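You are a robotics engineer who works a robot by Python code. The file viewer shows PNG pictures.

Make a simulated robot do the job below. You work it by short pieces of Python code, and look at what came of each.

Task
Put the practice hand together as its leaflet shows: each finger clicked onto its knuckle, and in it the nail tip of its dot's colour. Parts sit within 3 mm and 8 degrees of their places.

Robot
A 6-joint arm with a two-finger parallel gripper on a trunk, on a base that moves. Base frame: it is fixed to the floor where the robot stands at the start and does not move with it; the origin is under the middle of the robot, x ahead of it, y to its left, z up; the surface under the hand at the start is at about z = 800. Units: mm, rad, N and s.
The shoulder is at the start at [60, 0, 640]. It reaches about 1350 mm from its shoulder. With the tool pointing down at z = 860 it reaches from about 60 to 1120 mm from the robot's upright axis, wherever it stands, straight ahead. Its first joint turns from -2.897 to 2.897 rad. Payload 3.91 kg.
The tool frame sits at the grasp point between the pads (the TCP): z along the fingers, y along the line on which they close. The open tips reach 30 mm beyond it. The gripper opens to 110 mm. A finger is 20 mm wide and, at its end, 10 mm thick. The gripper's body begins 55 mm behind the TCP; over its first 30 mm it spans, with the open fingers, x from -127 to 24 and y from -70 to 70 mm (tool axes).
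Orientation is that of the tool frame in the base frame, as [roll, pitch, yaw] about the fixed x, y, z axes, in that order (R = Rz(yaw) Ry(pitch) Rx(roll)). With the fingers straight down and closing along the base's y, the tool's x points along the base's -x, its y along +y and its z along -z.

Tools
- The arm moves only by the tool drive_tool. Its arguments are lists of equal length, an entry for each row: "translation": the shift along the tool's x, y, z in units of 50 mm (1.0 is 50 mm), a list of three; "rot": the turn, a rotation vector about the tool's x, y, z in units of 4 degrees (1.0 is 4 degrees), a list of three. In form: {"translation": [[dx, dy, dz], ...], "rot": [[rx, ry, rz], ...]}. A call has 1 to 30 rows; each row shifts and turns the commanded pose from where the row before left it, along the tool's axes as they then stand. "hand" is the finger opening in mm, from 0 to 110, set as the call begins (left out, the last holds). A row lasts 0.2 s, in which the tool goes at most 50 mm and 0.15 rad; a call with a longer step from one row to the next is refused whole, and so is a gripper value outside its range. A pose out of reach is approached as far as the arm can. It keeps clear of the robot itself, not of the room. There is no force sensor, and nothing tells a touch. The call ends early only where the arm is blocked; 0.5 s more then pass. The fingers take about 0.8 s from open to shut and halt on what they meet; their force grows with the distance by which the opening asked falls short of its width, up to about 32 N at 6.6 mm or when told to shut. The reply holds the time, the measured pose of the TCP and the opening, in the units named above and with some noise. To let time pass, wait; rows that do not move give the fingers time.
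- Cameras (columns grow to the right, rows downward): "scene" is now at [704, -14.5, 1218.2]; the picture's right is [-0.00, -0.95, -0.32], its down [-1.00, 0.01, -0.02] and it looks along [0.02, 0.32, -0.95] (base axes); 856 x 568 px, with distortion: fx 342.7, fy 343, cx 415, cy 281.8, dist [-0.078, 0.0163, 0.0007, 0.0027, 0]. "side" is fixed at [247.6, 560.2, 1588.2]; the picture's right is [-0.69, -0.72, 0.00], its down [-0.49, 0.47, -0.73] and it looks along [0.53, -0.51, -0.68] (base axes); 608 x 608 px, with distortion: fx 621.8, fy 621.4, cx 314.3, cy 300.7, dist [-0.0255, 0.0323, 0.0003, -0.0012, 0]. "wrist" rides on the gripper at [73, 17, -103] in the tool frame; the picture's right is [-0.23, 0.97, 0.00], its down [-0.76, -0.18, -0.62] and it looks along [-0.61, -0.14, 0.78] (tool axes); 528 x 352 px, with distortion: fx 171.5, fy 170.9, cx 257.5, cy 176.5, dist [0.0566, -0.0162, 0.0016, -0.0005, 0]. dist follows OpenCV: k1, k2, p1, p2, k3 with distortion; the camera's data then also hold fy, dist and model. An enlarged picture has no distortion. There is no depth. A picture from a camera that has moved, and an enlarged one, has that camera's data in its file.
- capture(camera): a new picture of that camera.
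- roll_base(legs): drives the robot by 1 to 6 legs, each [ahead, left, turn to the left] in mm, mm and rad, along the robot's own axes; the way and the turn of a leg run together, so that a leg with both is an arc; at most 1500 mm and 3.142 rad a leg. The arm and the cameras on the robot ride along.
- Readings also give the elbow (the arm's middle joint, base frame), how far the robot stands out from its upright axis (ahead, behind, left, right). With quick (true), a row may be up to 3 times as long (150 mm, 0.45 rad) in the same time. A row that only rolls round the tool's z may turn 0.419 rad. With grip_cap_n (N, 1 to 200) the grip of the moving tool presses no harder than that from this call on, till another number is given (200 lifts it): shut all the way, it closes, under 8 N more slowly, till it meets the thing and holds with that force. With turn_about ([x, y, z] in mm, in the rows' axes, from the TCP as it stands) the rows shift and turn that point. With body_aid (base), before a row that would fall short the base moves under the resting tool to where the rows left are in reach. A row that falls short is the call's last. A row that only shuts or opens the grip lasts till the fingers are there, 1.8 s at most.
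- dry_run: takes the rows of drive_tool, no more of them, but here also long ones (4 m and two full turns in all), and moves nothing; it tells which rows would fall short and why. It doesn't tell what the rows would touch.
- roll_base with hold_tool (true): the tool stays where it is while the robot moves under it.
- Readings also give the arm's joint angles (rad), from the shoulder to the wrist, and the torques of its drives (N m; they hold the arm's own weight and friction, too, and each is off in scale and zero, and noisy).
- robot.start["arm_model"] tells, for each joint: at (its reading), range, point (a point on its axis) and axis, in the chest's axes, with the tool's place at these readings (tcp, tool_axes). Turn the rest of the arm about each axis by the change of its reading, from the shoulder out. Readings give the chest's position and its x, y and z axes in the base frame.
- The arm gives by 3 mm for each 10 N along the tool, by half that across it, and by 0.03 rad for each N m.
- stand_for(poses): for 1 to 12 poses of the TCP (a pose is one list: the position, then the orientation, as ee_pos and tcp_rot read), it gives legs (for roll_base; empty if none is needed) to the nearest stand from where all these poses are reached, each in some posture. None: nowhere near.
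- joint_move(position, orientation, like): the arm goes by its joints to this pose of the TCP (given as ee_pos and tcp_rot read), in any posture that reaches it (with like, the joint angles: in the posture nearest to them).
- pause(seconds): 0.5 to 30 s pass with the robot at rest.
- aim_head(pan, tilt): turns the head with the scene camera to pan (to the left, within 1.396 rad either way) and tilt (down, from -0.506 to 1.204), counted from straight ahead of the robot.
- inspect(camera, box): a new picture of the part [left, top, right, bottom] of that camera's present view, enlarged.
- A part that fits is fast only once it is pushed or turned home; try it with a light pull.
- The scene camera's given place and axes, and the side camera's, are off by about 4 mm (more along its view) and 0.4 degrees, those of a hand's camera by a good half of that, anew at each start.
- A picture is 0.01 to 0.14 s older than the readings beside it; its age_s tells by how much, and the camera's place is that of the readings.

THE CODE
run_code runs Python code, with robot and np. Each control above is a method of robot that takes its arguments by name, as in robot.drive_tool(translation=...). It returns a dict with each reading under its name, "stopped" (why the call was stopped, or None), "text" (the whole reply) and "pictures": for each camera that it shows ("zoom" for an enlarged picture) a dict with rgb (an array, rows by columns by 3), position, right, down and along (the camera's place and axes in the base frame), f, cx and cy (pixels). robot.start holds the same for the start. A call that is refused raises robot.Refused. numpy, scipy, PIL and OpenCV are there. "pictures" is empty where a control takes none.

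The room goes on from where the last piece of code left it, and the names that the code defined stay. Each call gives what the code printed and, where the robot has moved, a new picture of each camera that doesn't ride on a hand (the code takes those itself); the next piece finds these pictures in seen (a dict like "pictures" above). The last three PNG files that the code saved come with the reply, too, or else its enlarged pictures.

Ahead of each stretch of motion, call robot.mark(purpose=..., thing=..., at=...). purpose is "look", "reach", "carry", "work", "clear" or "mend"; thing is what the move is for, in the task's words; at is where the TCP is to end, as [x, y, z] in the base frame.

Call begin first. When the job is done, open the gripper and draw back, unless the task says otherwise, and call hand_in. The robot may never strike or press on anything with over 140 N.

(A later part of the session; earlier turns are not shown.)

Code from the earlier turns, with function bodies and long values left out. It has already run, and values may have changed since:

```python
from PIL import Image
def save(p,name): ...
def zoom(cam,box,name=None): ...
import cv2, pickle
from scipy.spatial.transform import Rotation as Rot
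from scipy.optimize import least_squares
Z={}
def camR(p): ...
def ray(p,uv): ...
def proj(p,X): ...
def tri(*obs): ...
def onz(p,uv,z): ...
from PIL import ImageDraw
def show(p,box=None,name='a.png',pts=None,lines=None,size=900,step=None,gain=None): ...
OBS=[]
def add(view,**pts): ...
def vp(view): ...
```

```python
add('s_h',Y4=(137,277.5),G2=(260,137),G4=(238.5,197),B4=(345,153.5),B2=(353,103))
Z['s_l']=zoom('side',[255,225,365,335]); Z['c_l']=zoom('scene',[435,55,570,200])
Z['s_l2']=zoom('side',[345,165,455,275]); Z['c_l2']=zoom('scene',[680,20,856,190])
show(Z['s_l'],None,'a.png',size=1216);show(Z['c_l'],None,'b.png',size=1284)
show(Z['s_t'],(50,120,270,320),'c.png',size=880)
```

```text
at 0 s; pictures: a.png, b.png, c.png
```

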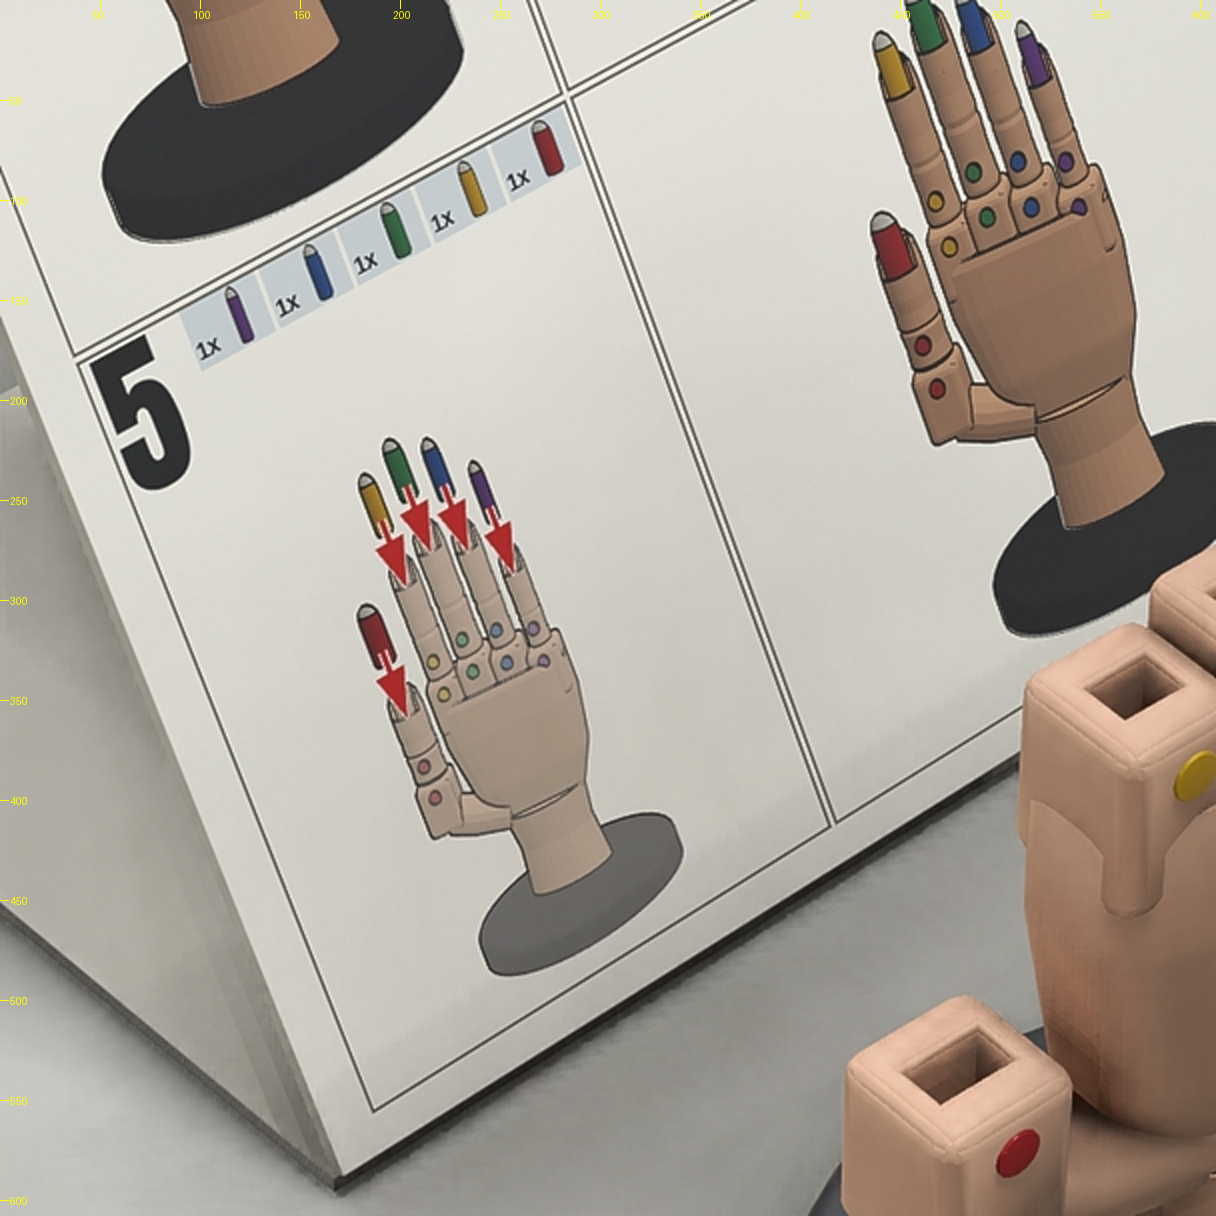

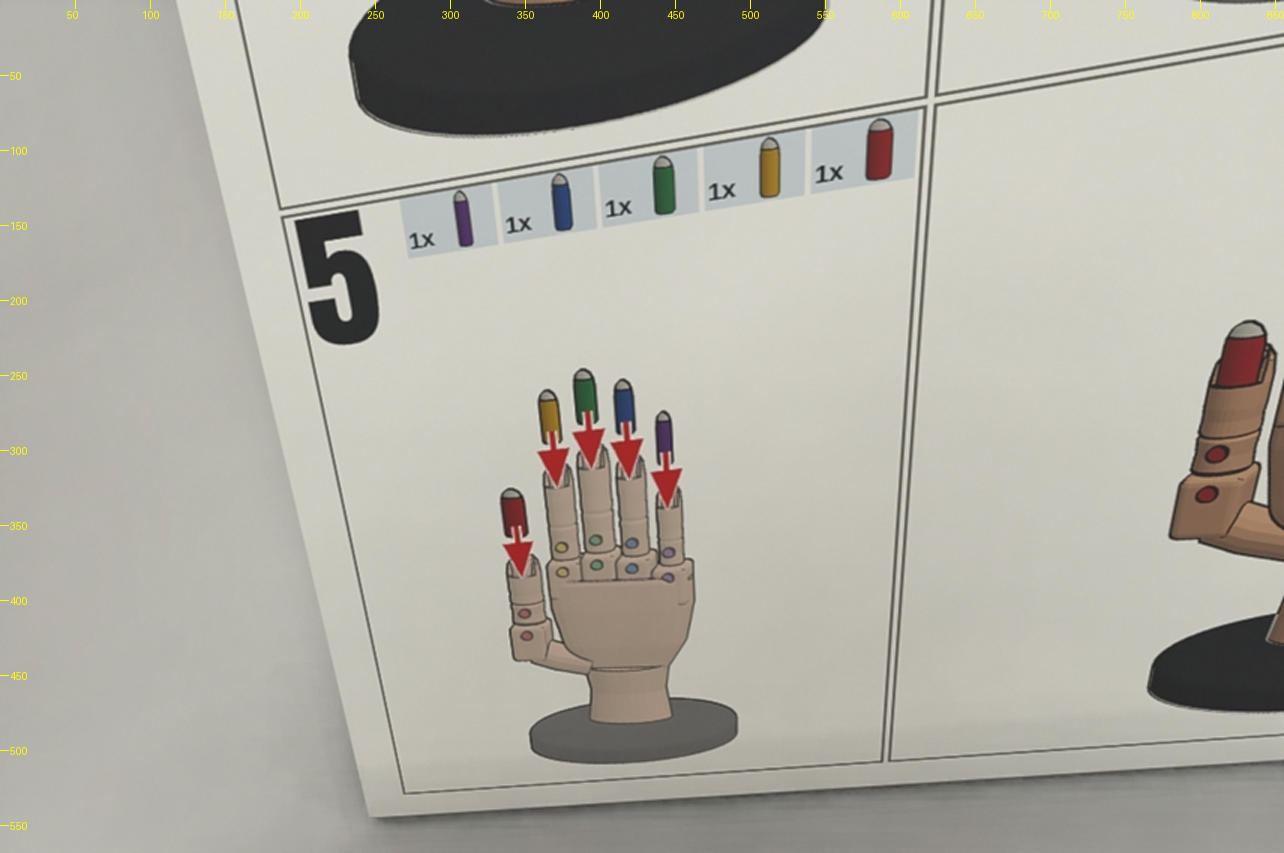

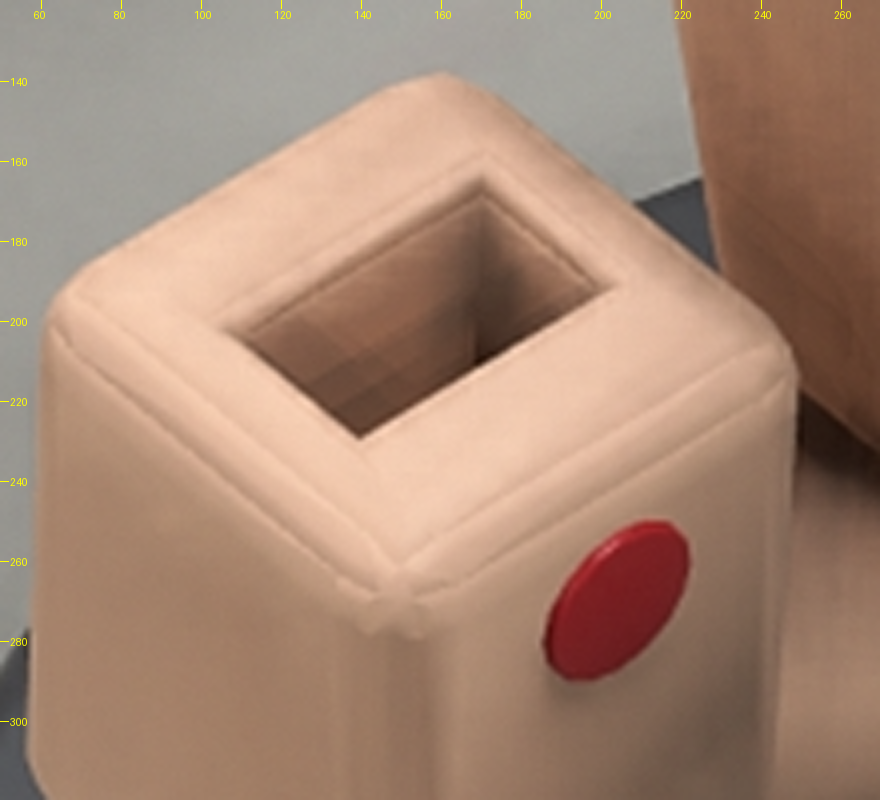

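```python
Z['s_r']=zoom('side',[140,385,240,485]); 
show(Z['s_r'],None,'a.png',size=1216);show(Z['s_l2'],None,'b.png',size=1216);show(Z['c_l2'],None,'c.png',size=1284)
```

```text
at 0 s; pictures: a.png, b.png, c.png
```

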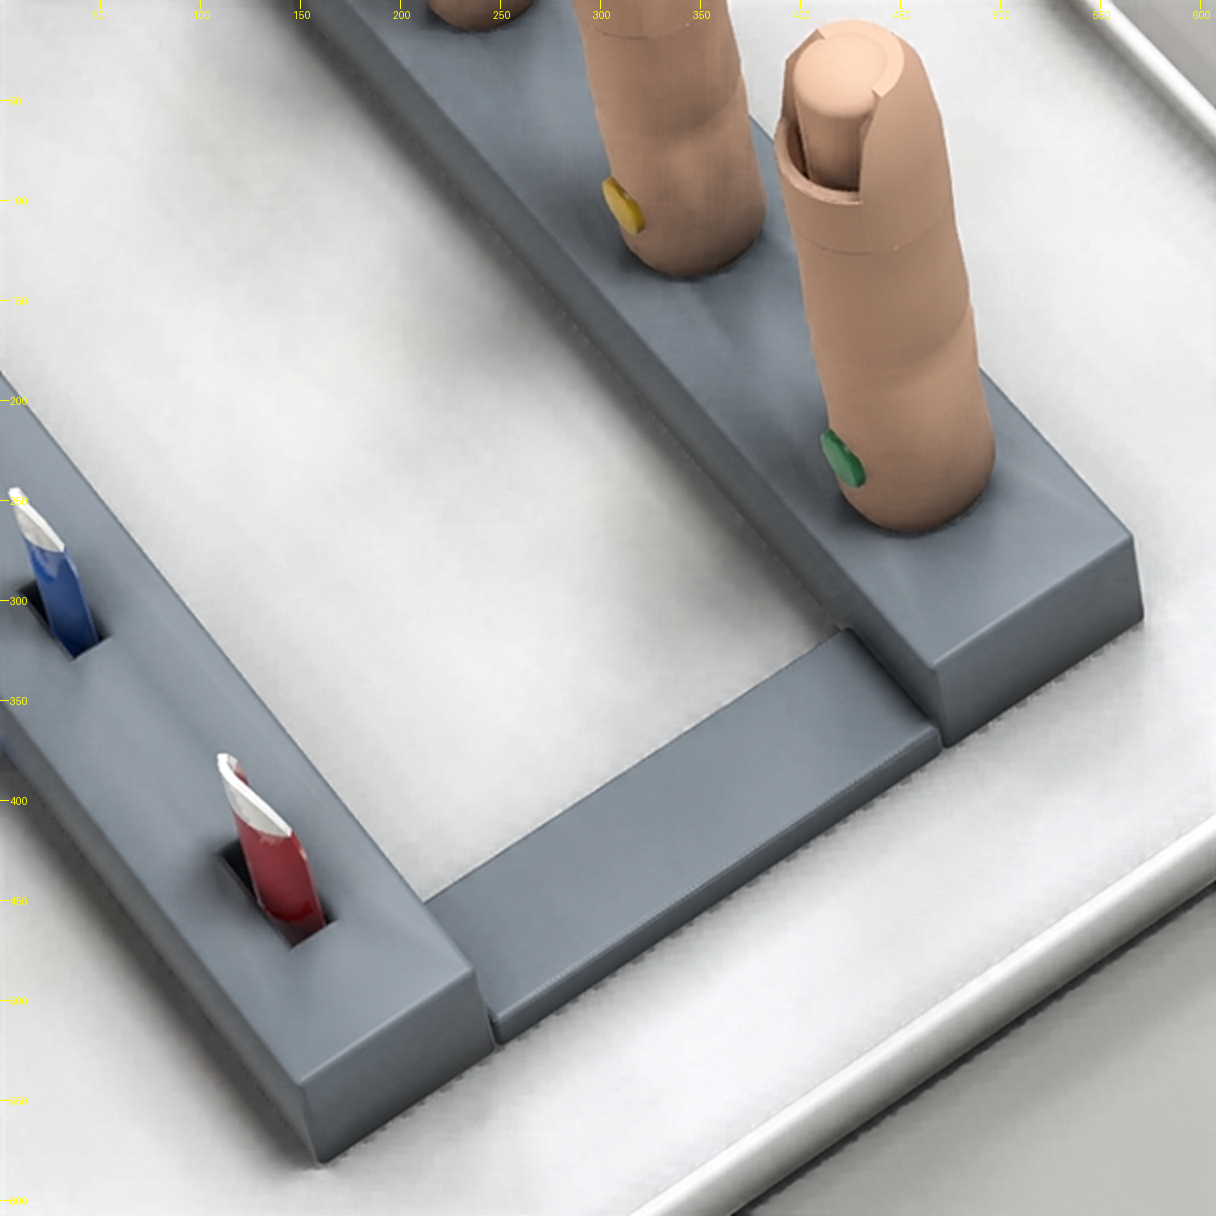

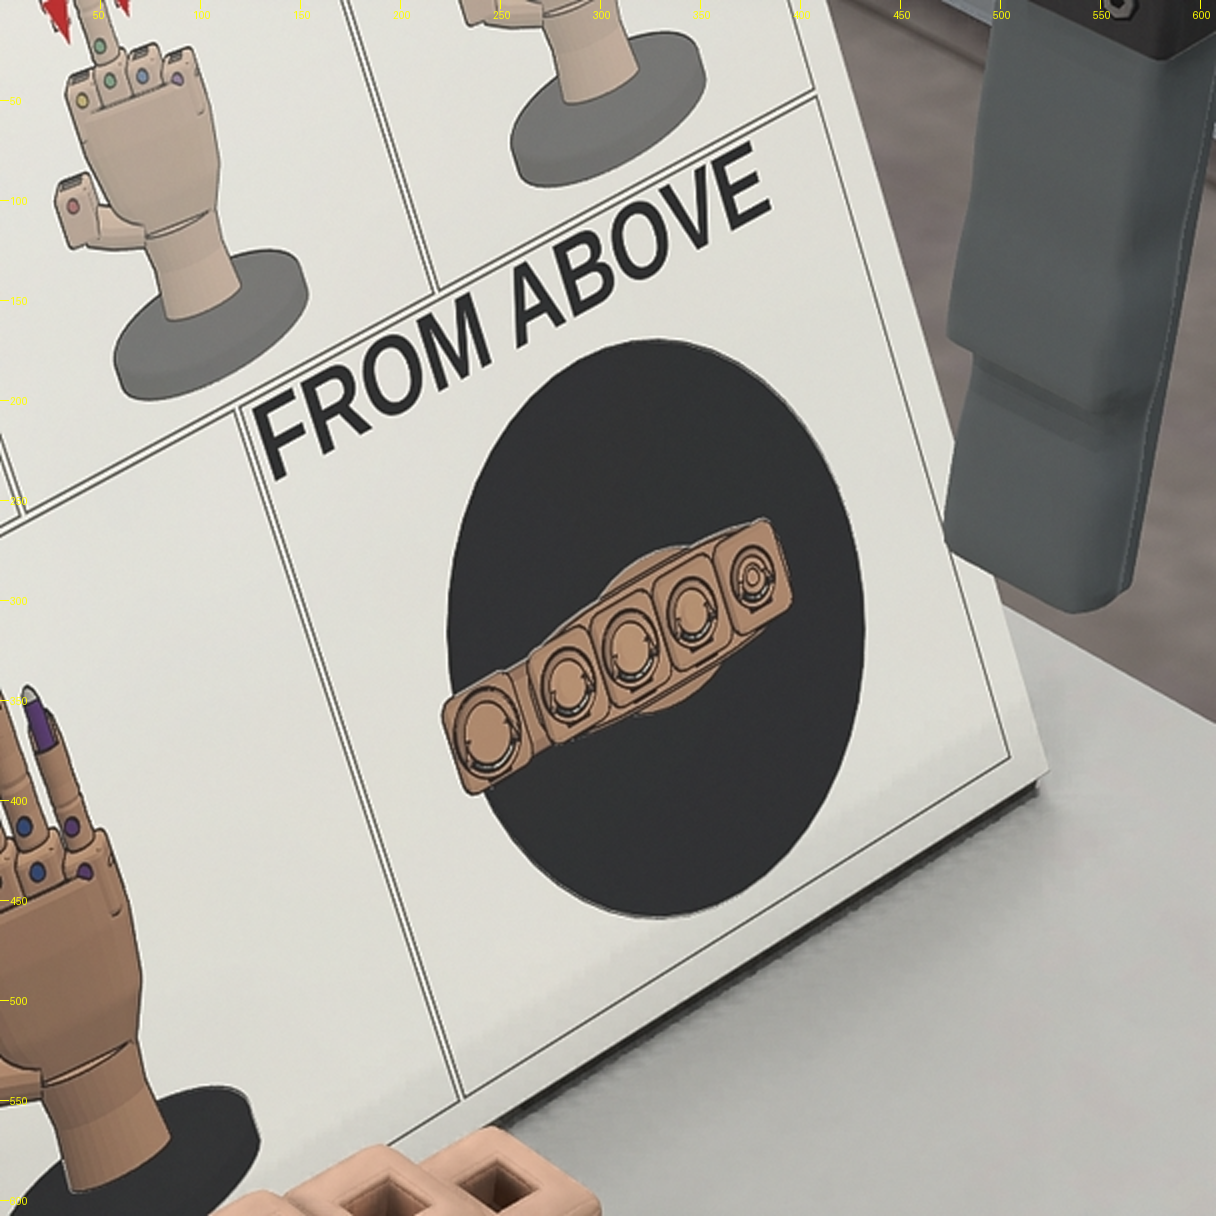

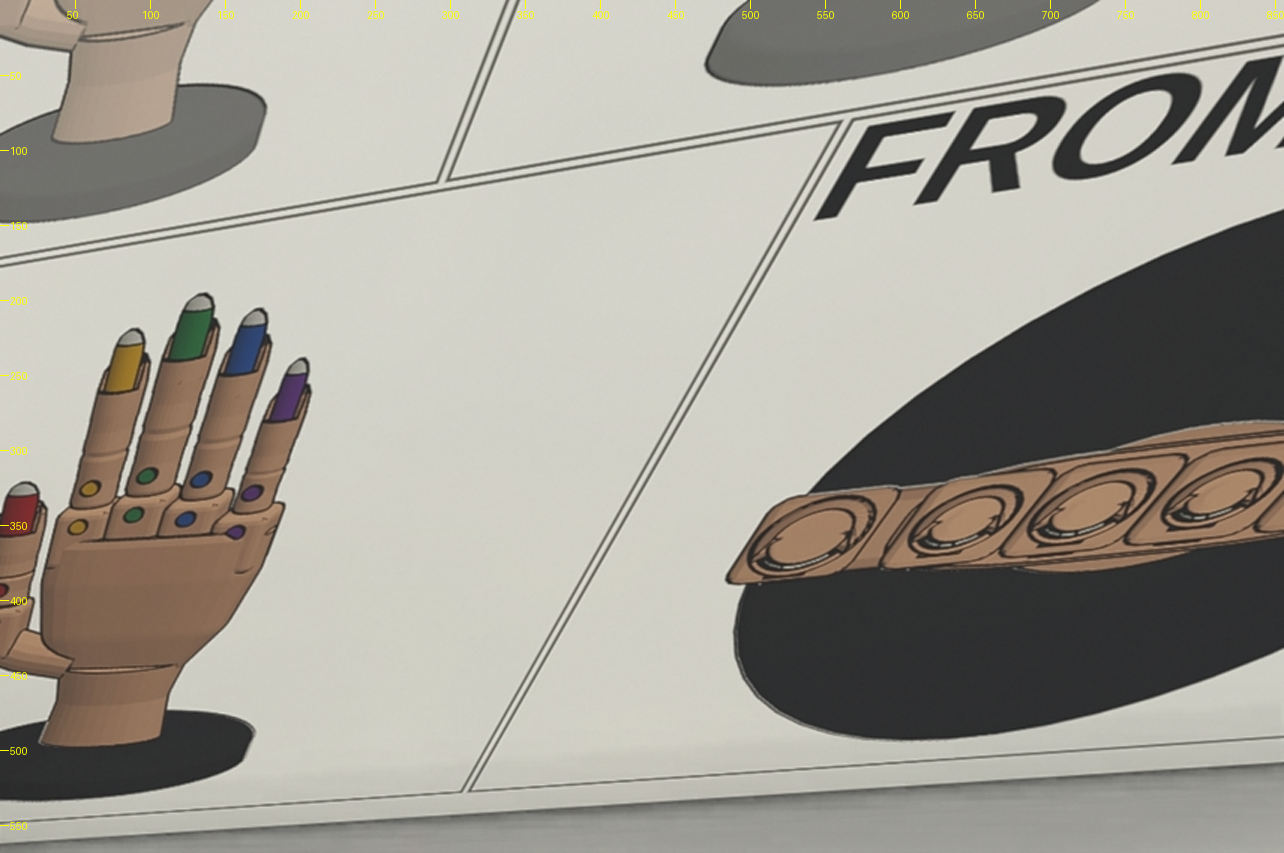

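```python
def adds(view,s,org=(0,0),**pts):
    add(view,**{k:((v[0]+.5)/s-.5+org[0],(v[1]+.5)/s-.5+org[1]) for k,v in pts.items()})
adds('s_l',2,L1=(374,1111),L2=(830,827),L3=(78,364),L4=(573,97),L5=(937,389))
adds('c_l',1.5,L1=(404,794),L2=(883,762),L3=(282,217),L4=(935,104),L5=(1207,494))
adds('s_l2',2,L6=(241,407),L7=(464,1098),L8=(27,511),L9=(72,827))
adds('c_l2',1.5,L6=(852,120),L7=(469,791),L8=(448,180),L9=(252,493))
adds('s_r',2,K1=(1130,536),K1b=(1143,617),K2=(934,668),K3=(473,970),K4=(301,1086))
adds('s_t',4,(50,120),R1=(222,330),R2=(484,180),R3=(617,286),R4=(360,439),DR=(617,601))
add('s_h',DY=(196,324),DG=(300,241),DB=(398.5,201))
add('c_1',K1=(606,543),K1b=(648,544),K3=(298,526),K4=(228,522))
add('s_f2',K5=(107,264)); add('c_2',K5=(545,119),K6=(628,107),K7=(374,144),K8=(316,152)); add('s_n2',K7=(122,31))
add('w_h',DR=(391,149),DY=(341,224),DG=(274,241),DB=(204,245))
show(Z['w_h'],(100,130,430,320),'a.png',vp('w_h'),size=1320)
Z['w_r2']=zoom('wrist',[375,80,463,140])
show(Z['w_r2'],None,'b.png',size=1056)
I=Image.new('RGB',(1400,900))
I.paste(show(Z['c_1'],(200,470,680,568),None,vp('c_1'),size=1400),(0,0))
I.paste(show(Z['c_2'],(290,80,690,240),None,vp('c_2'),size=1400),(0,300)); I.save('c.png')
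```

```text
at 0 s; pictures: a.png, b.png, c.png
```

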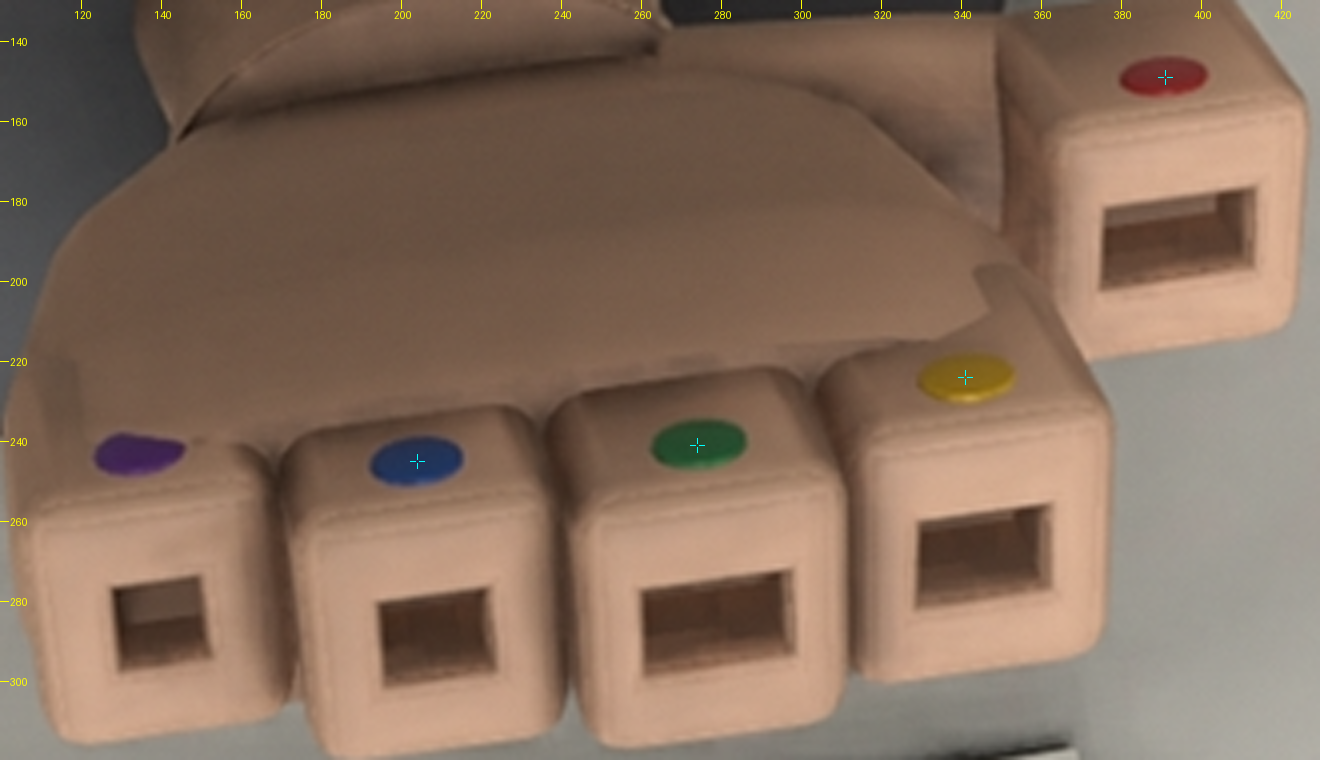

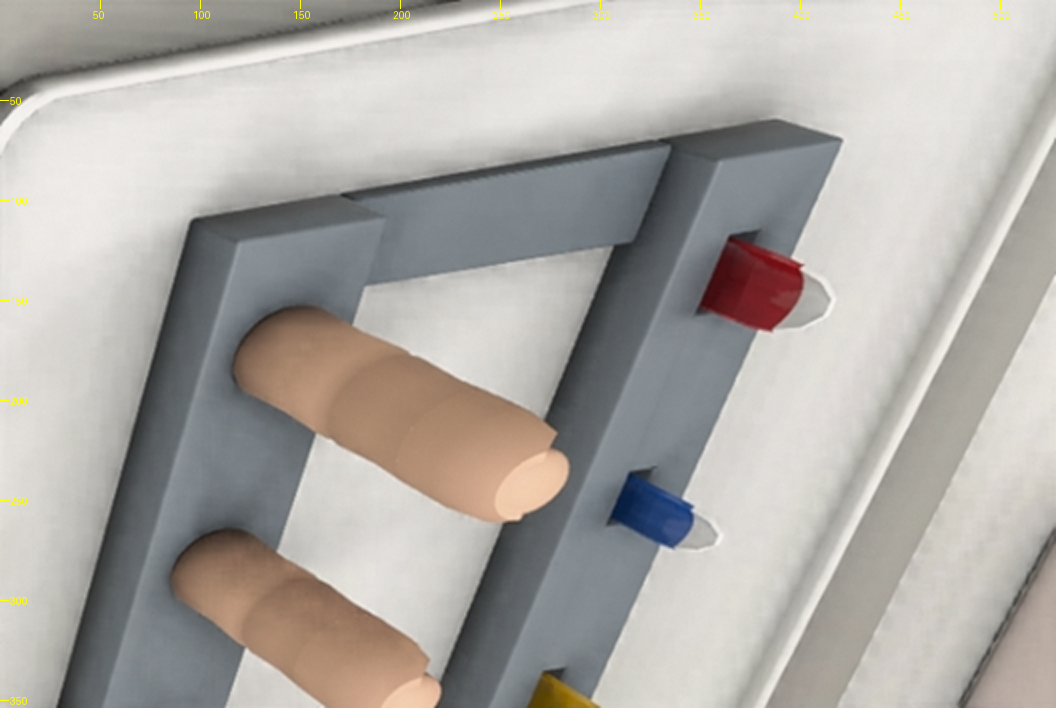

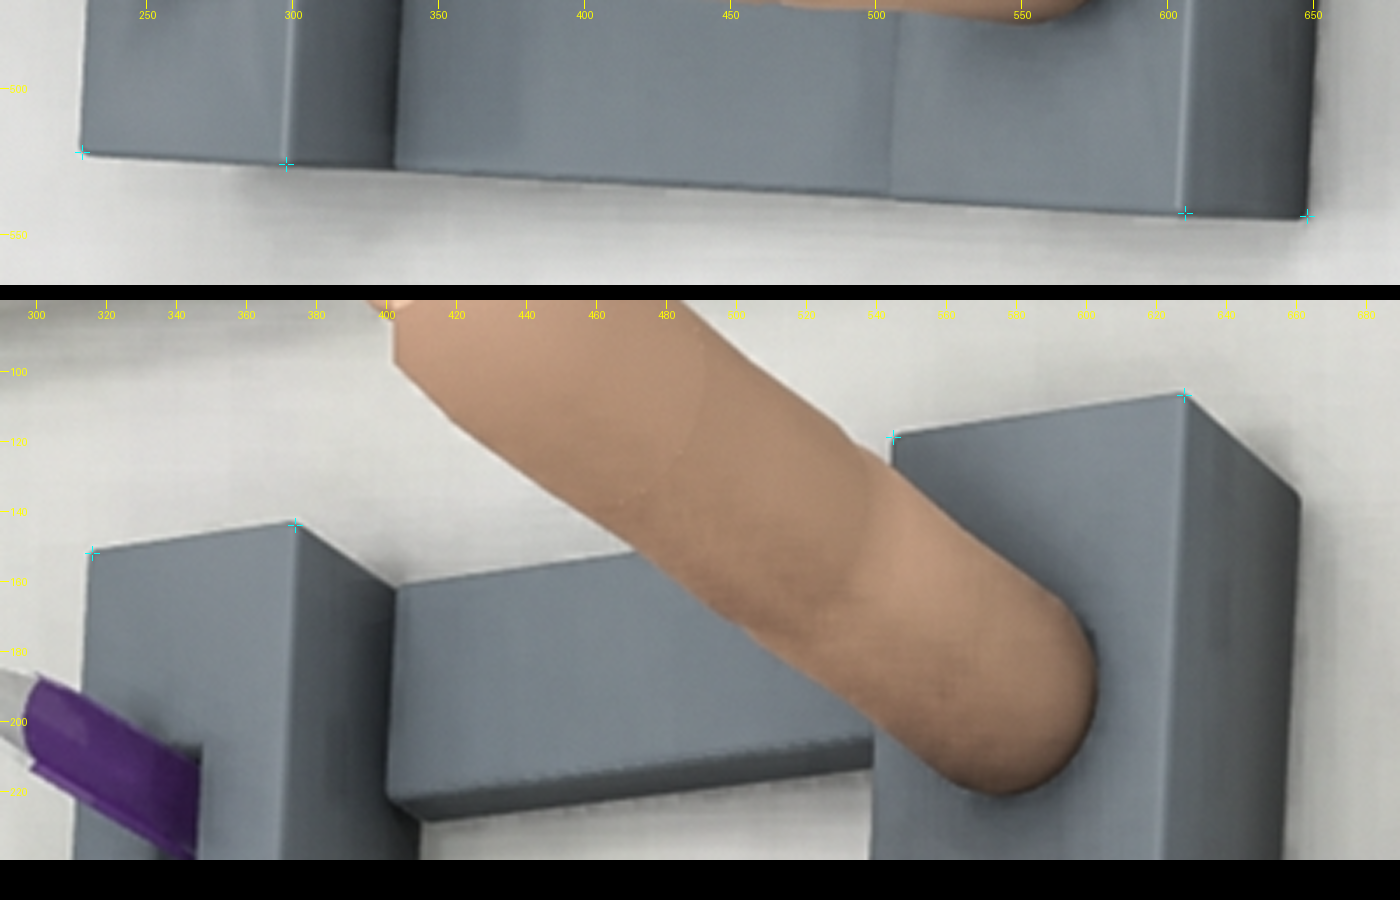

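```python
adds('w_h',4,(100,130),P3=(111,586),P4=(203,574),P1=(213,661),P2=(117,675),B3=(376,600),B4=(493,585),B1=(498,674),B2=(382,690),G3=(639,589),G4=(794,567),G1=(797,657),G2=(642,679),Y3=(916,521),Y4=(1054,503),Y1=(1053,592),Y2=(914,611),R3=(1101,207),R4=(1259,186),R1=(1254,270),R2=(1098,292))
adds('w_r2',2,K1=(238,241),K1b=(191,219),K2=(385,218),K3=(718,161),K4=(842,139))
add('c_1',K1=(604.5,543),K2=(505,538)); add('c_2',K5=(544.5,118),K6=(628,106),K7=(374,143),K8=(315,151.5))
def RT(r): return Rot.from_euler('xyz',r['tcp_rot']).as_matrix(), np.array(r['ee_pos'],float)
POSE={0:RT(robot.start)}
for k in Z: Z[k]['pose']=0; Z[k]['aim']=0
CAL={'s':np.zeros(6),'c':np.zeros(6),'w':np.zeros(6)}; PERR={}; AERR={}; PT={}
def corr(key,CAL_=None,PERR_=None,AERR_=None):
    CAL_=CAL if CAL_ is None else CAL_; PERR_=PERR if PERR_ is None else PERR_; AERR_=AERR if AERR_ is None else AERR_
    p=Z[key]; c=key[0]
    if '_R' not in p: p['_R']=camR(p)
    R=p['_R']; e=CAL_[c].copy()
    if c=='c' and p['aim'] in AERR_: e[3:]+=AERR_[p['aim']]
    pos=np.array(p['position'],float)+R.T@e[:3]; R=Rot.from_rotvec(e[3:]).as_matrix()@R
    if c!='s' and p['pose'] in PERR_:
        d=PERR_[p['pose']]; Q=Rot.from_rotvec(d[3:]).as_matrix(); t=POSE[p['pose']][1]
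        pos=t+Q@(pos-t)+d[:3]; R=R@Q.T
    q={k:v for k,v in p.items() if k!='_R'}; q.update(position=pos,right=R[0],down=R[1],along=R[2]); return q
def fproj(q,X):
    if 'dist' in q: return np.atleast_2d(proj(q,X))
    c=(X-q['position'])@np.array([q['right'],q['down'],q['along']]).T
    return np.c_[q['f']*c[:,0]/c[:,2]+q['cx'],q['f']*c[:,1]/c[:,2]+q['cy']]
def BA(extra=None,verbose=True):
    names=sorted({o[0] for o in OBS if sum(1 for b in OBS if b[0]==o[0])>=2})
    obs=[o for o in OBS if o[0] in names]
    views=sorted({o[1] for o in obs}); poses=sorted({Z[v]['pose'] for v in views if v[0]!='s'}); aims=sorted({Z[v]['aim'] for v in views if v[0]=='c'})
    for n in names:
        if n not in PT: PT[n]=tri(*[(corr(o[1]),o[2]) for o in obs if o[0]==n])[0]
    byv={v:([names.index(o[0]) for o in obs if o[1]==v],np.array([o[2] for o in obs if o[1]==v],float)) for v in views}
    x0=np.concatenate([CAL['s'],CAL['c'],CAL['w']]+[PERR.get(i,np.zeros(6)) for i in poses]+[AERR.get(i,np.zeros(3)) for i in aims]+[PT[n] for n in names])
    def un(x):
        C={'s':x[:6],'c':x[6:12],'w':x[12:18]}; i=18; P={}; A={}
        for k in poses: P[k]=x[i:i+6]; i+=6
        for k in aims: A[k]=x[i:i+3]; i+=3
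        return C,P,A,x[i:].reshape(-1,3)
    def res(x,det=False):
        C,P,A,X=un(x); r=[]; D={}
        for v in views:
            idx,uv=byv[v]; e=fproj(corr(v,C,P,A),X[idx])-uv; r.append(e.ravel()/1.0); D[v]=e
        if det: return D
        sg=np.array([3,3,5,.006,.006,.006])
        r+=[C['s']/sg,C['c']/sg,C['w']/(sg*.6)]
        for k in poses: r.append(P[k]/np.array([.3,.3,.3,.001,.001,.001]))
        for k in aims: r.append(A[k]/.002)
        if extra: r.append(np.array(extra(dict(zip(names,X)),C,P,A),float))
        return np.concatenate(r)
    s=least_squares(res,x0,x_scale='jac',loss='soft_l1',f_scale=2.0)
    C,P,A,X=un(s.x); CAL.update({k:v.copy() for k,v in C.items()}); PERR.update(P); AERR.update(A); PT.update(dict(zip(names,X)))
    if verbose:
        D=res(s.x,True)
        for v in views:
            e=np.linalg.norm(D[v],axis=1); print(v,'rms %.2f'%np.sqrt((e**2).mean()),[(names[i],D[v][j].round(1).tolist()) for j,i in enumerate(byv[v][0]) if e[j]>2.2])
        for k in CAL: print(k,CAL[k][:3],np.degrees(CAL[k][3:]))
        for k in poses: print('pose',k,PERR[k][:3],np.degrees(PERR[k][3:]))
        for k in aims: print('aim',k,np.degrees(AERR[k]))
def flat(X,C,P,A):
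    r=[]
    for c in 'YGBPR':
        z=[X[c+str(i)][2] for i in range(1,5)]; r+=list((np.array(z)-np.mean(z))/.1)
    z=[X[k][2] for k in('K1','K2','K5')]; r+=list((np.array(z)-np.mean(z))/.3)
    z=[X[k][2] for k in('K3','K4','K7')]; r+=list((np.array(z)-np.mean(z))/.3)
    r.append((X['L1'][2]-X['L7'][2])/.3); r.append((X['L3'][2]-X['L6'][2])/.3)
    return r
BA(flat)
for k in PT: print(k,PT[k])
```

```text
c_1 rms 0.46 []
c_2 rms 0.86 []
c_h rms 0.78 []
c_l rms 0.22 []
c_l2 rms 0.23 []
s_f2 rms 0.36 []
s_h rms 1.02 []
s_l rms 0.25 []
s_l2 rms 0.38 []
s_n2 rms 0.75 []
s_r rms 0.46 []
s_t rms 0.32 []
w_h rms 0.64 []
w_r2 rms 0.61 []
s [0.18 0.97 0.4 ] [ 0.36 -0.09  0.26]
c [ 3.08 -0.08 -5.84] [-0.17  0.01 -0.14]
w [ 1.12 -0.07 -0.11] [0.07 0.01 0.08]
pose 0 [ 0.01 -0.    0.01] [-0.01 -0.01 -0.  ]
aim 0 [-0.02  0.   -0.01]
B1 [701.13 -10.   966.01]
B2 [700.54 -20.15 965.98]
B3 [691.93 -19.58 965.97]
B4 [692.59  -9.35 966.03]
DB [683.85 -13.69 958.64]
DG [685.8    8.9  962.39]
DR [689.6   61.15 903.34]
DY [687.43  31.73 957.31]
G1 [702.97  14.25 969.88]
G2 [702.3    1.25 969.91]
G3 [693.75   1.78 969.88]
G4 [694.58  14.87 969.92]
K1 [716.99 270.5  819.76]
K1b [717.1  270.33 802.45]
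K2 [718.57 299.28 819.67]
K3 [722.53 363.19 819.23]
K4 [723.72 386.18 819.13]
K5 [967.01 284.96 819.9 ]
K7 [970.86 349.15 819.03]
L1 [826.81  60.43 810.2 ]
L2 [823.79 -38.88 809.86]
L3 [891.85  58.55 923.21]
L4 [888.42 -41.81 923.71]
L5 [850.49 -89.1  859.3 ]
L6 [ 883.82 -192.69  923.25]
L7 [ 818.98 -190.93  810.18]
L8 [ 885.85 -142.24  925.1 ]
L9 [ 860.68 -129.58  879.6 ]
P1 [699.35 -33.22 957.19]
P2 [698.83 -42.06 957.14]
P3 [690.31 -41.28 957.22]
P4 [690.86 -32.65 957.24]
R1 [707.1   67.04 910.7 ]
R2 [705.81  52.76 910.71]
R3 [697.54  53.31 910.72]
R4 [698.6   67.63 910.75]
Y1 [704.53  36.25 964.83]
Y2 [703.76  24.87 964.75]
Y3 [695.48  25.51 964.75]
Y4 [696.28  36.87 964.82]
at 0 s; pictures: none, as the robot has not moved
```

```python
def T2(*obs): return tri(*[(corr(k),uv) for k,uv in obs])
for n,a,b in [('g',('s_f1',(349,289)),('c_1',(320,411))),('y',('s_f1',(231,177)),('c_1',(360,176))),('p',('s_f1',(122,88)),('c_2',(422,470))),('r',('s_f2',(271,252)),('c_2',(447,290))),('b',('s_f2',(150,76)),('c_2',(404,62)))]:
    print(n,T2(a,b))
print('nail r top',T2(('s_n1',(421,445)),('c_1',(187,423))))
print('nail b top',T2(('s_n1',(296,288)),('c_1',(198,219))))
print('nail y top',T2(('s_n1',(176,136)),('c_1',(208,17))))
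print('nail g top',T2(('s_n2',(221,224)),('c_2',(267,354))))
print('nail p top',T2(('s_n2',(85,51)),('c_2',(277,188))))
for c in 'YGBPR':
    q=np.array([PT[c+str(i)] for i in range(1,5)]); print(c,q.mean(0),np.linalg.norm(q[0]-q[1]+q[3]-q[2])/2,np.linalg.norm(q[0]-q[3]+q[1]-q[2])/2)
for k in('scene','side'):
    key=k[0]+'_full' if k=='side' else 'c_full'
    Z[key]=dict(robot.start['pictures'][k]); Z[key]['pose']=0; Z[key]['aim']=0
# leaflet plane
Lp=np.array([PT['L%d'%i] for i in range(1,10)]); c0=Lp.mean(0); n=np.linalg.svd(Lp-c0)[2][2]
def onplane(key,uv,c0,n):
    o,d=ray(corr(key),uv); return o+d*((c0-o)@n)/(d@n)
print('leaflet corners',onplane('s_full',(221,167),c0,n),onplane('s_full',(286,331),c0,n),onplane('s_full',(440,236),c0,n))
print('box',onz(corr('c_full'),(215,217),800),onz(corr('c_full'),(221,97),800), T2(('s_full',(48,492)),('c_full',(215,217))))
print('table',onz(corr('c_full'),(224,341),800),onz(corr('s_full'),(155,591),800))
def circ(c,r,z,n=40,a0=0,a1=2*np.pi):
    a=np.linspace(a0,a1,n); return np.c_[c[0]+r*np.cos(a),c[1]+r*np.sin(a),np.full(n,z)]
ur=(PT['K5']-PT['K2']+PT['K7']-PT['K3']); ur[2]=0; ur/=np.linalg.norm(ur); vr=np.array([-ur[1],ur[0],0]); print('rack yaw',np.degrees(np.arctan2(ur[1],ur[0])))
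m=(PT['K1']+PT['K2'])/2
FC={k:m+ur*s for k,s in zip('gyprb',[24.5,74.5,124.5,174.5,224.5])}
print(FC)
for key,nm in (('c_1','a.png'),('s_f1','b.png'),('s_f2','c.png')):
    L=[]
    for k in FC: L+= [proj(corr(key),circ(FC[k],9,819.8)),proj(corr(key),[FC[k],FC[k]+[0,0,76]])]
    show(Z[key],None,nm,lines=L,size=1216)
```

```text
g (array([742.68, 283.1 , 898.43]), [0.51, 0.51])
y (array([792.41, 280.07, 891.07]), [0.61, 0.61])
p (array([842.22, 277.97, 879.42]), [0.25, 0.25])
r (array([891.87, 274.96, 874.43]), [0.8, 0.8])
b (array([941.43, 271.9 , 894.21]), [0.74, 0.74])
nail r top (array([747.77, 373.69, 845.27]), [0.99, 0.99])
nail b top (array([797.53, 371.12, 844.52]), [0.46, 0.46])
nail y top (array([847.24, 368.42, 844.67]), [0.52, 0.52])
nail g top (array([897.72, 365.68, 844.39]), [0.39, 0.39])
nail p top (array([947.58, 362.76, 843.77]), [0.09, 0.09])
Y [700.01  30.88 964.79] 11.397938555615509 8.292552989835142
G [698.4    8.04 969.9 ] 13.066011200149742 8.492222746205282
B [696.55 -14.77 966.  ] 10.210486797185451 8.592860680392945
P [694.84 -37.3  957.2 ] 8.745590659820628 8.533988877081145
R [702.26  60.18 910.72] 14.34724215881547 8.406598570379293
leaflet corners [ 973.14   65.32 1065.55] [824.23  69.55 804.8 ] [ 809.45 -348.    802.23]
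box [828.88 487.45 800.  ] [1042.11  485.38  800.  ] (array([836.77, 513.62, 779.75]), [2.01, 2.01])
table [619.35 462.8  800.  ] [606.78 482.86 800.  ]
rack yaw -3.266424512890844
{'g': array([742.24, 283.5 , 819.72]), 'y': array([792.16, 280.65, 819.72]), 'p': array([842.08, 277.8 , 819.72]), 'r': array([892.  , 274.95, 819.72]), 'b': array([941.92, 272.1 , 819.72])}
at 0 s; pictures: a.png, b.png, c.png
```

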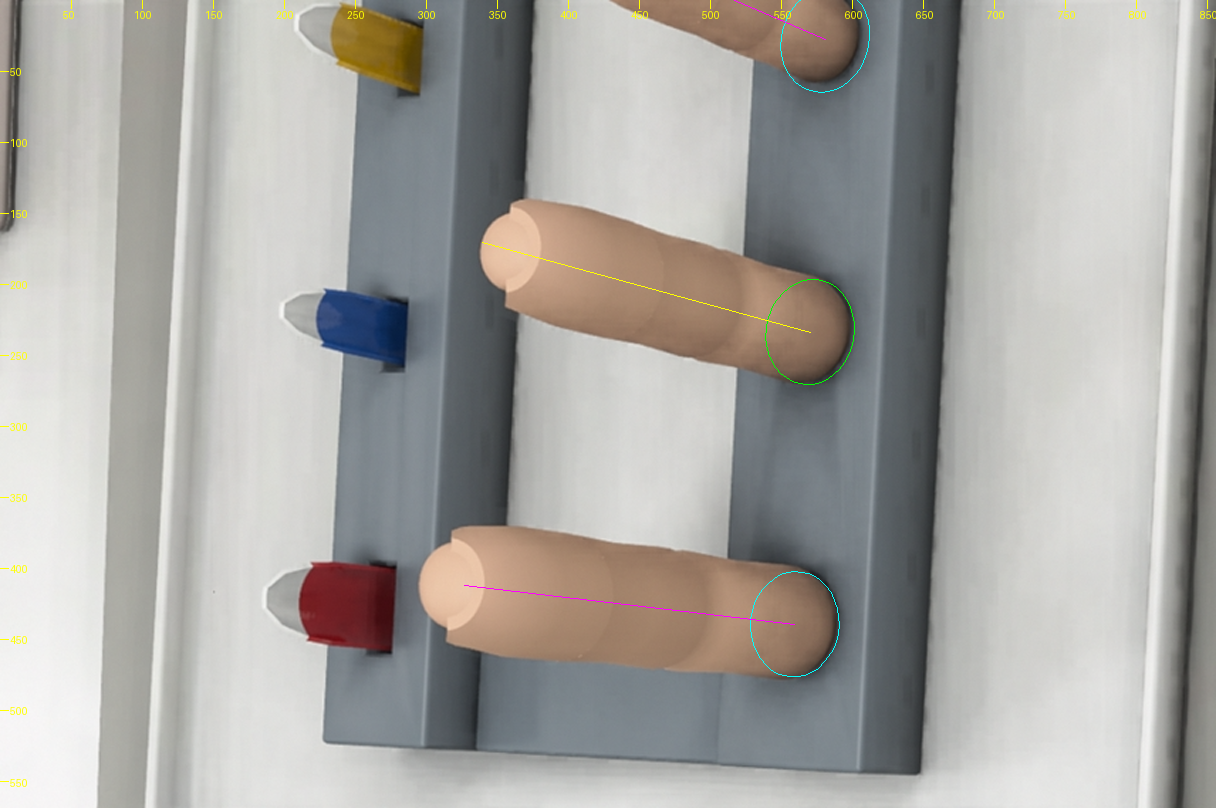

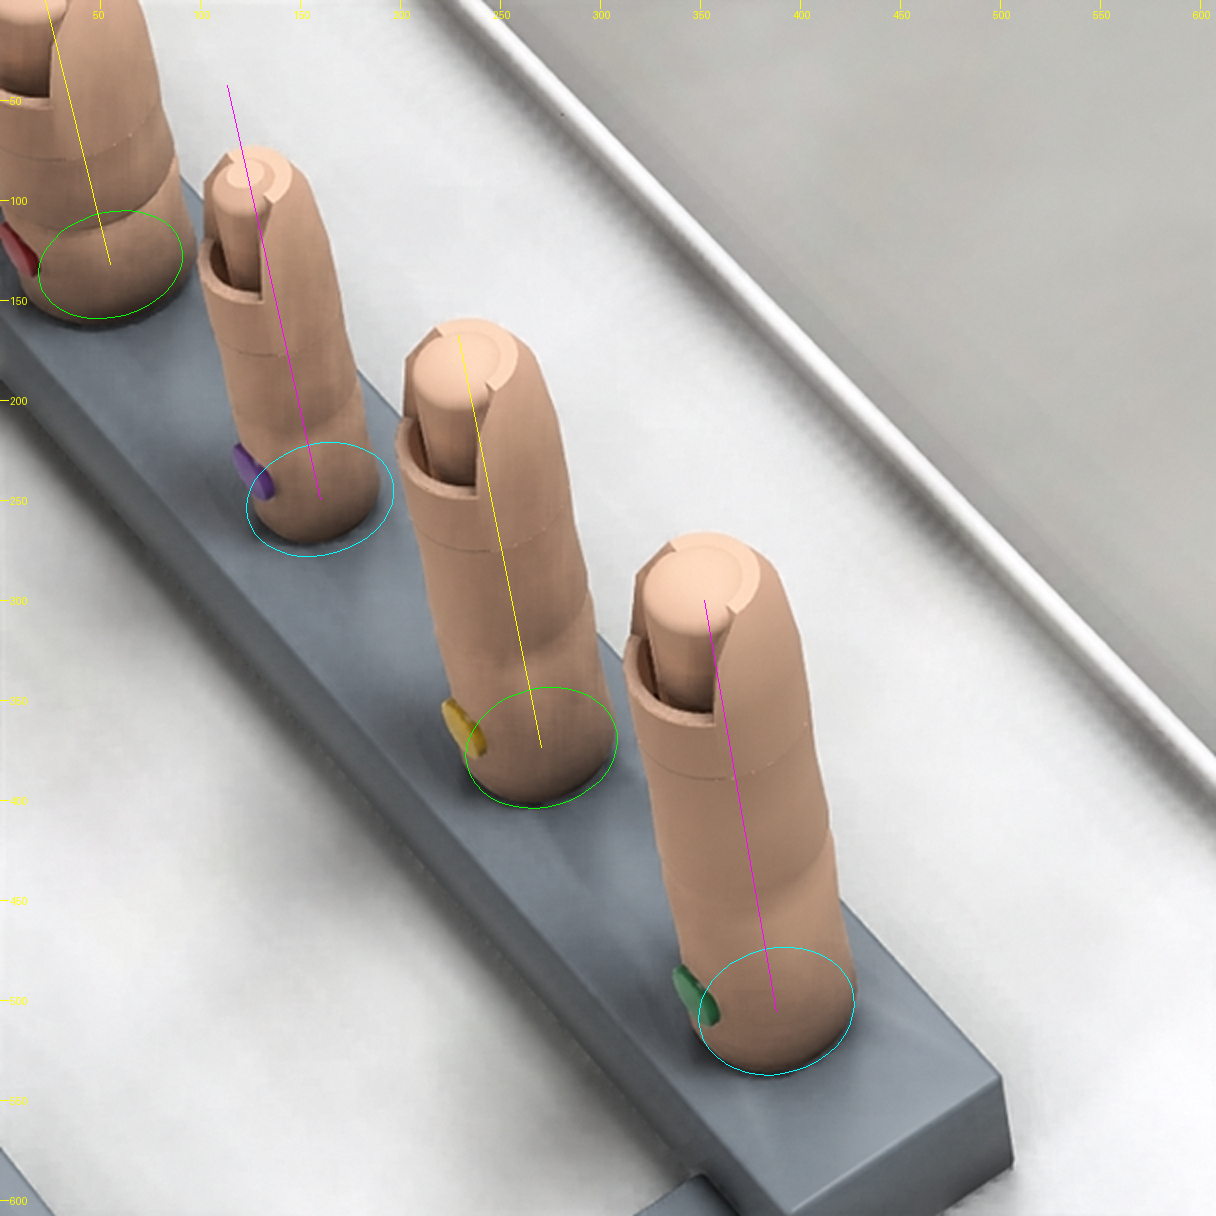

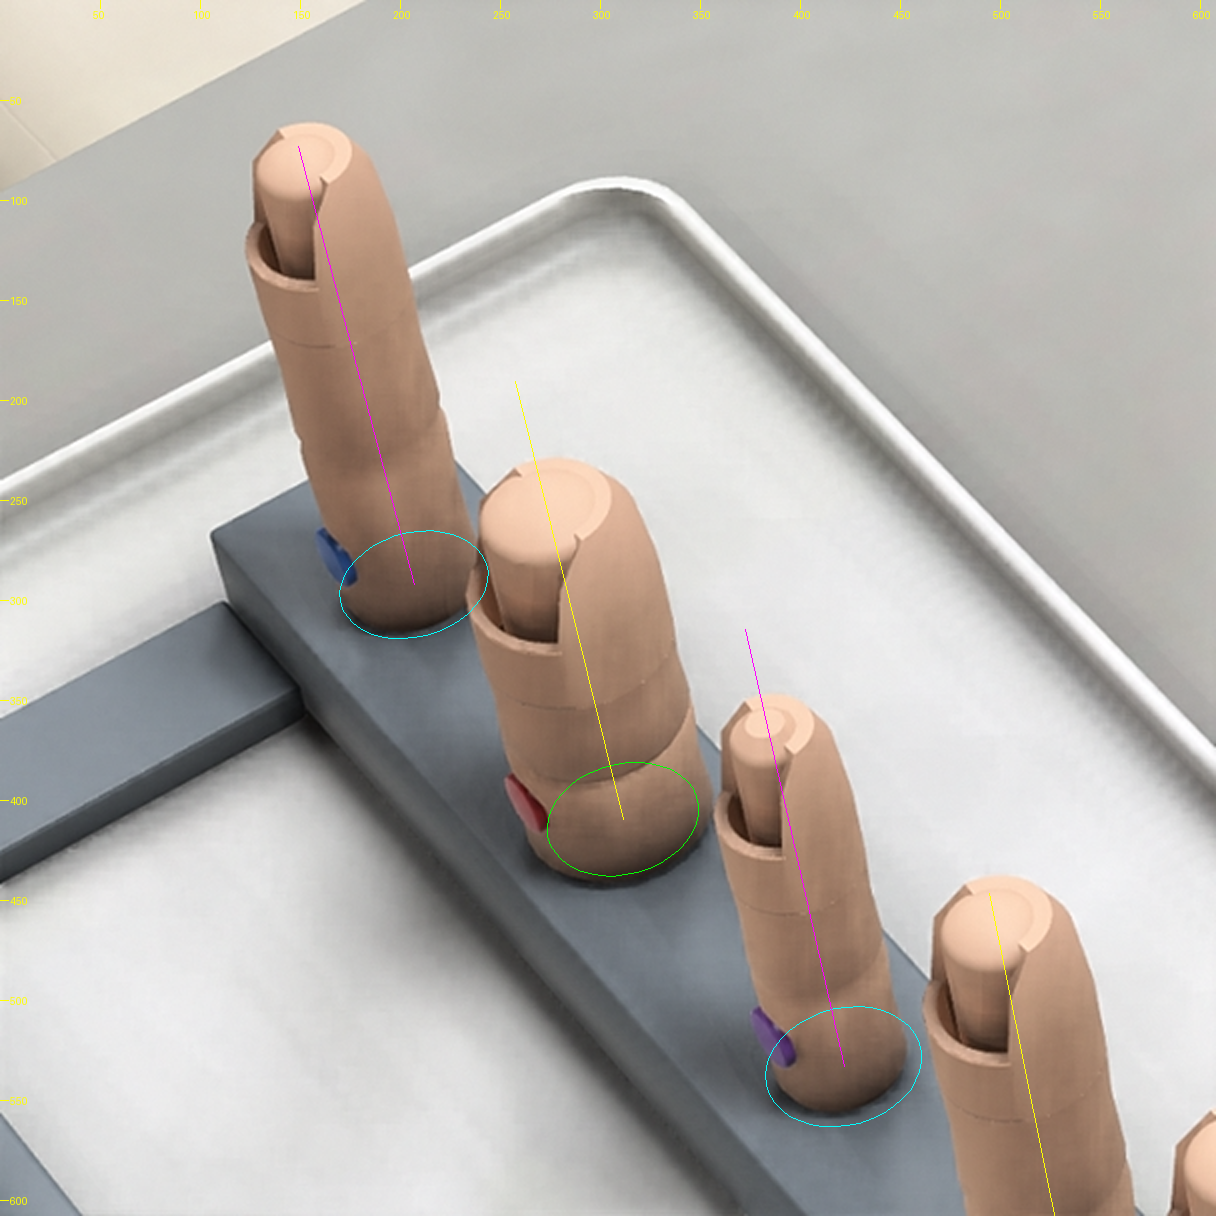

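```python
Z['s_g']=zoom('side',[360,20,580,240]); Z['s_g'].update(pose=0,aim=0)
R0,t0=POSE[0]
def boxl(R,t,x,y,z):
    P=[t+R@np.array([a,b,c]) for c in z for a,b in((x[0],y[0]),(x[1],y[0]),(x[1],y[1]),(x[0],y[1]))]
    return [np.array([P[i] for i in (0,1,2,3,0,4,5,6,7,4,5,1,2,6,7,3)])]
q=corr('s_g')
L=[proj(q,b) for b in boxl(R0,t0,(-10,10),(55,65),(30,-55))+boxl(R0,t0,(-10,10),(-55,-65),(30,-55))+boxl(R0,t0,(-24,24),(-70,70),(-55,-85))]
show(Z['s_g'],None,'a.png',size=1216)
show(Z['s_g'],None,'b.png',lines=L,pts=[proj(q,corr('c_h')['position']),proj(q,corr('w_h')['position'])],size=1216)
print(R0.T@(corr('c_h')['position']-t0),R0.T@(Z['c_h']['position']-t0))
```

```text
[-111.86   24.38  -49.27] [-111.9    29.2   -44.73]
at 0 s; pictures: a.png, b.png
```

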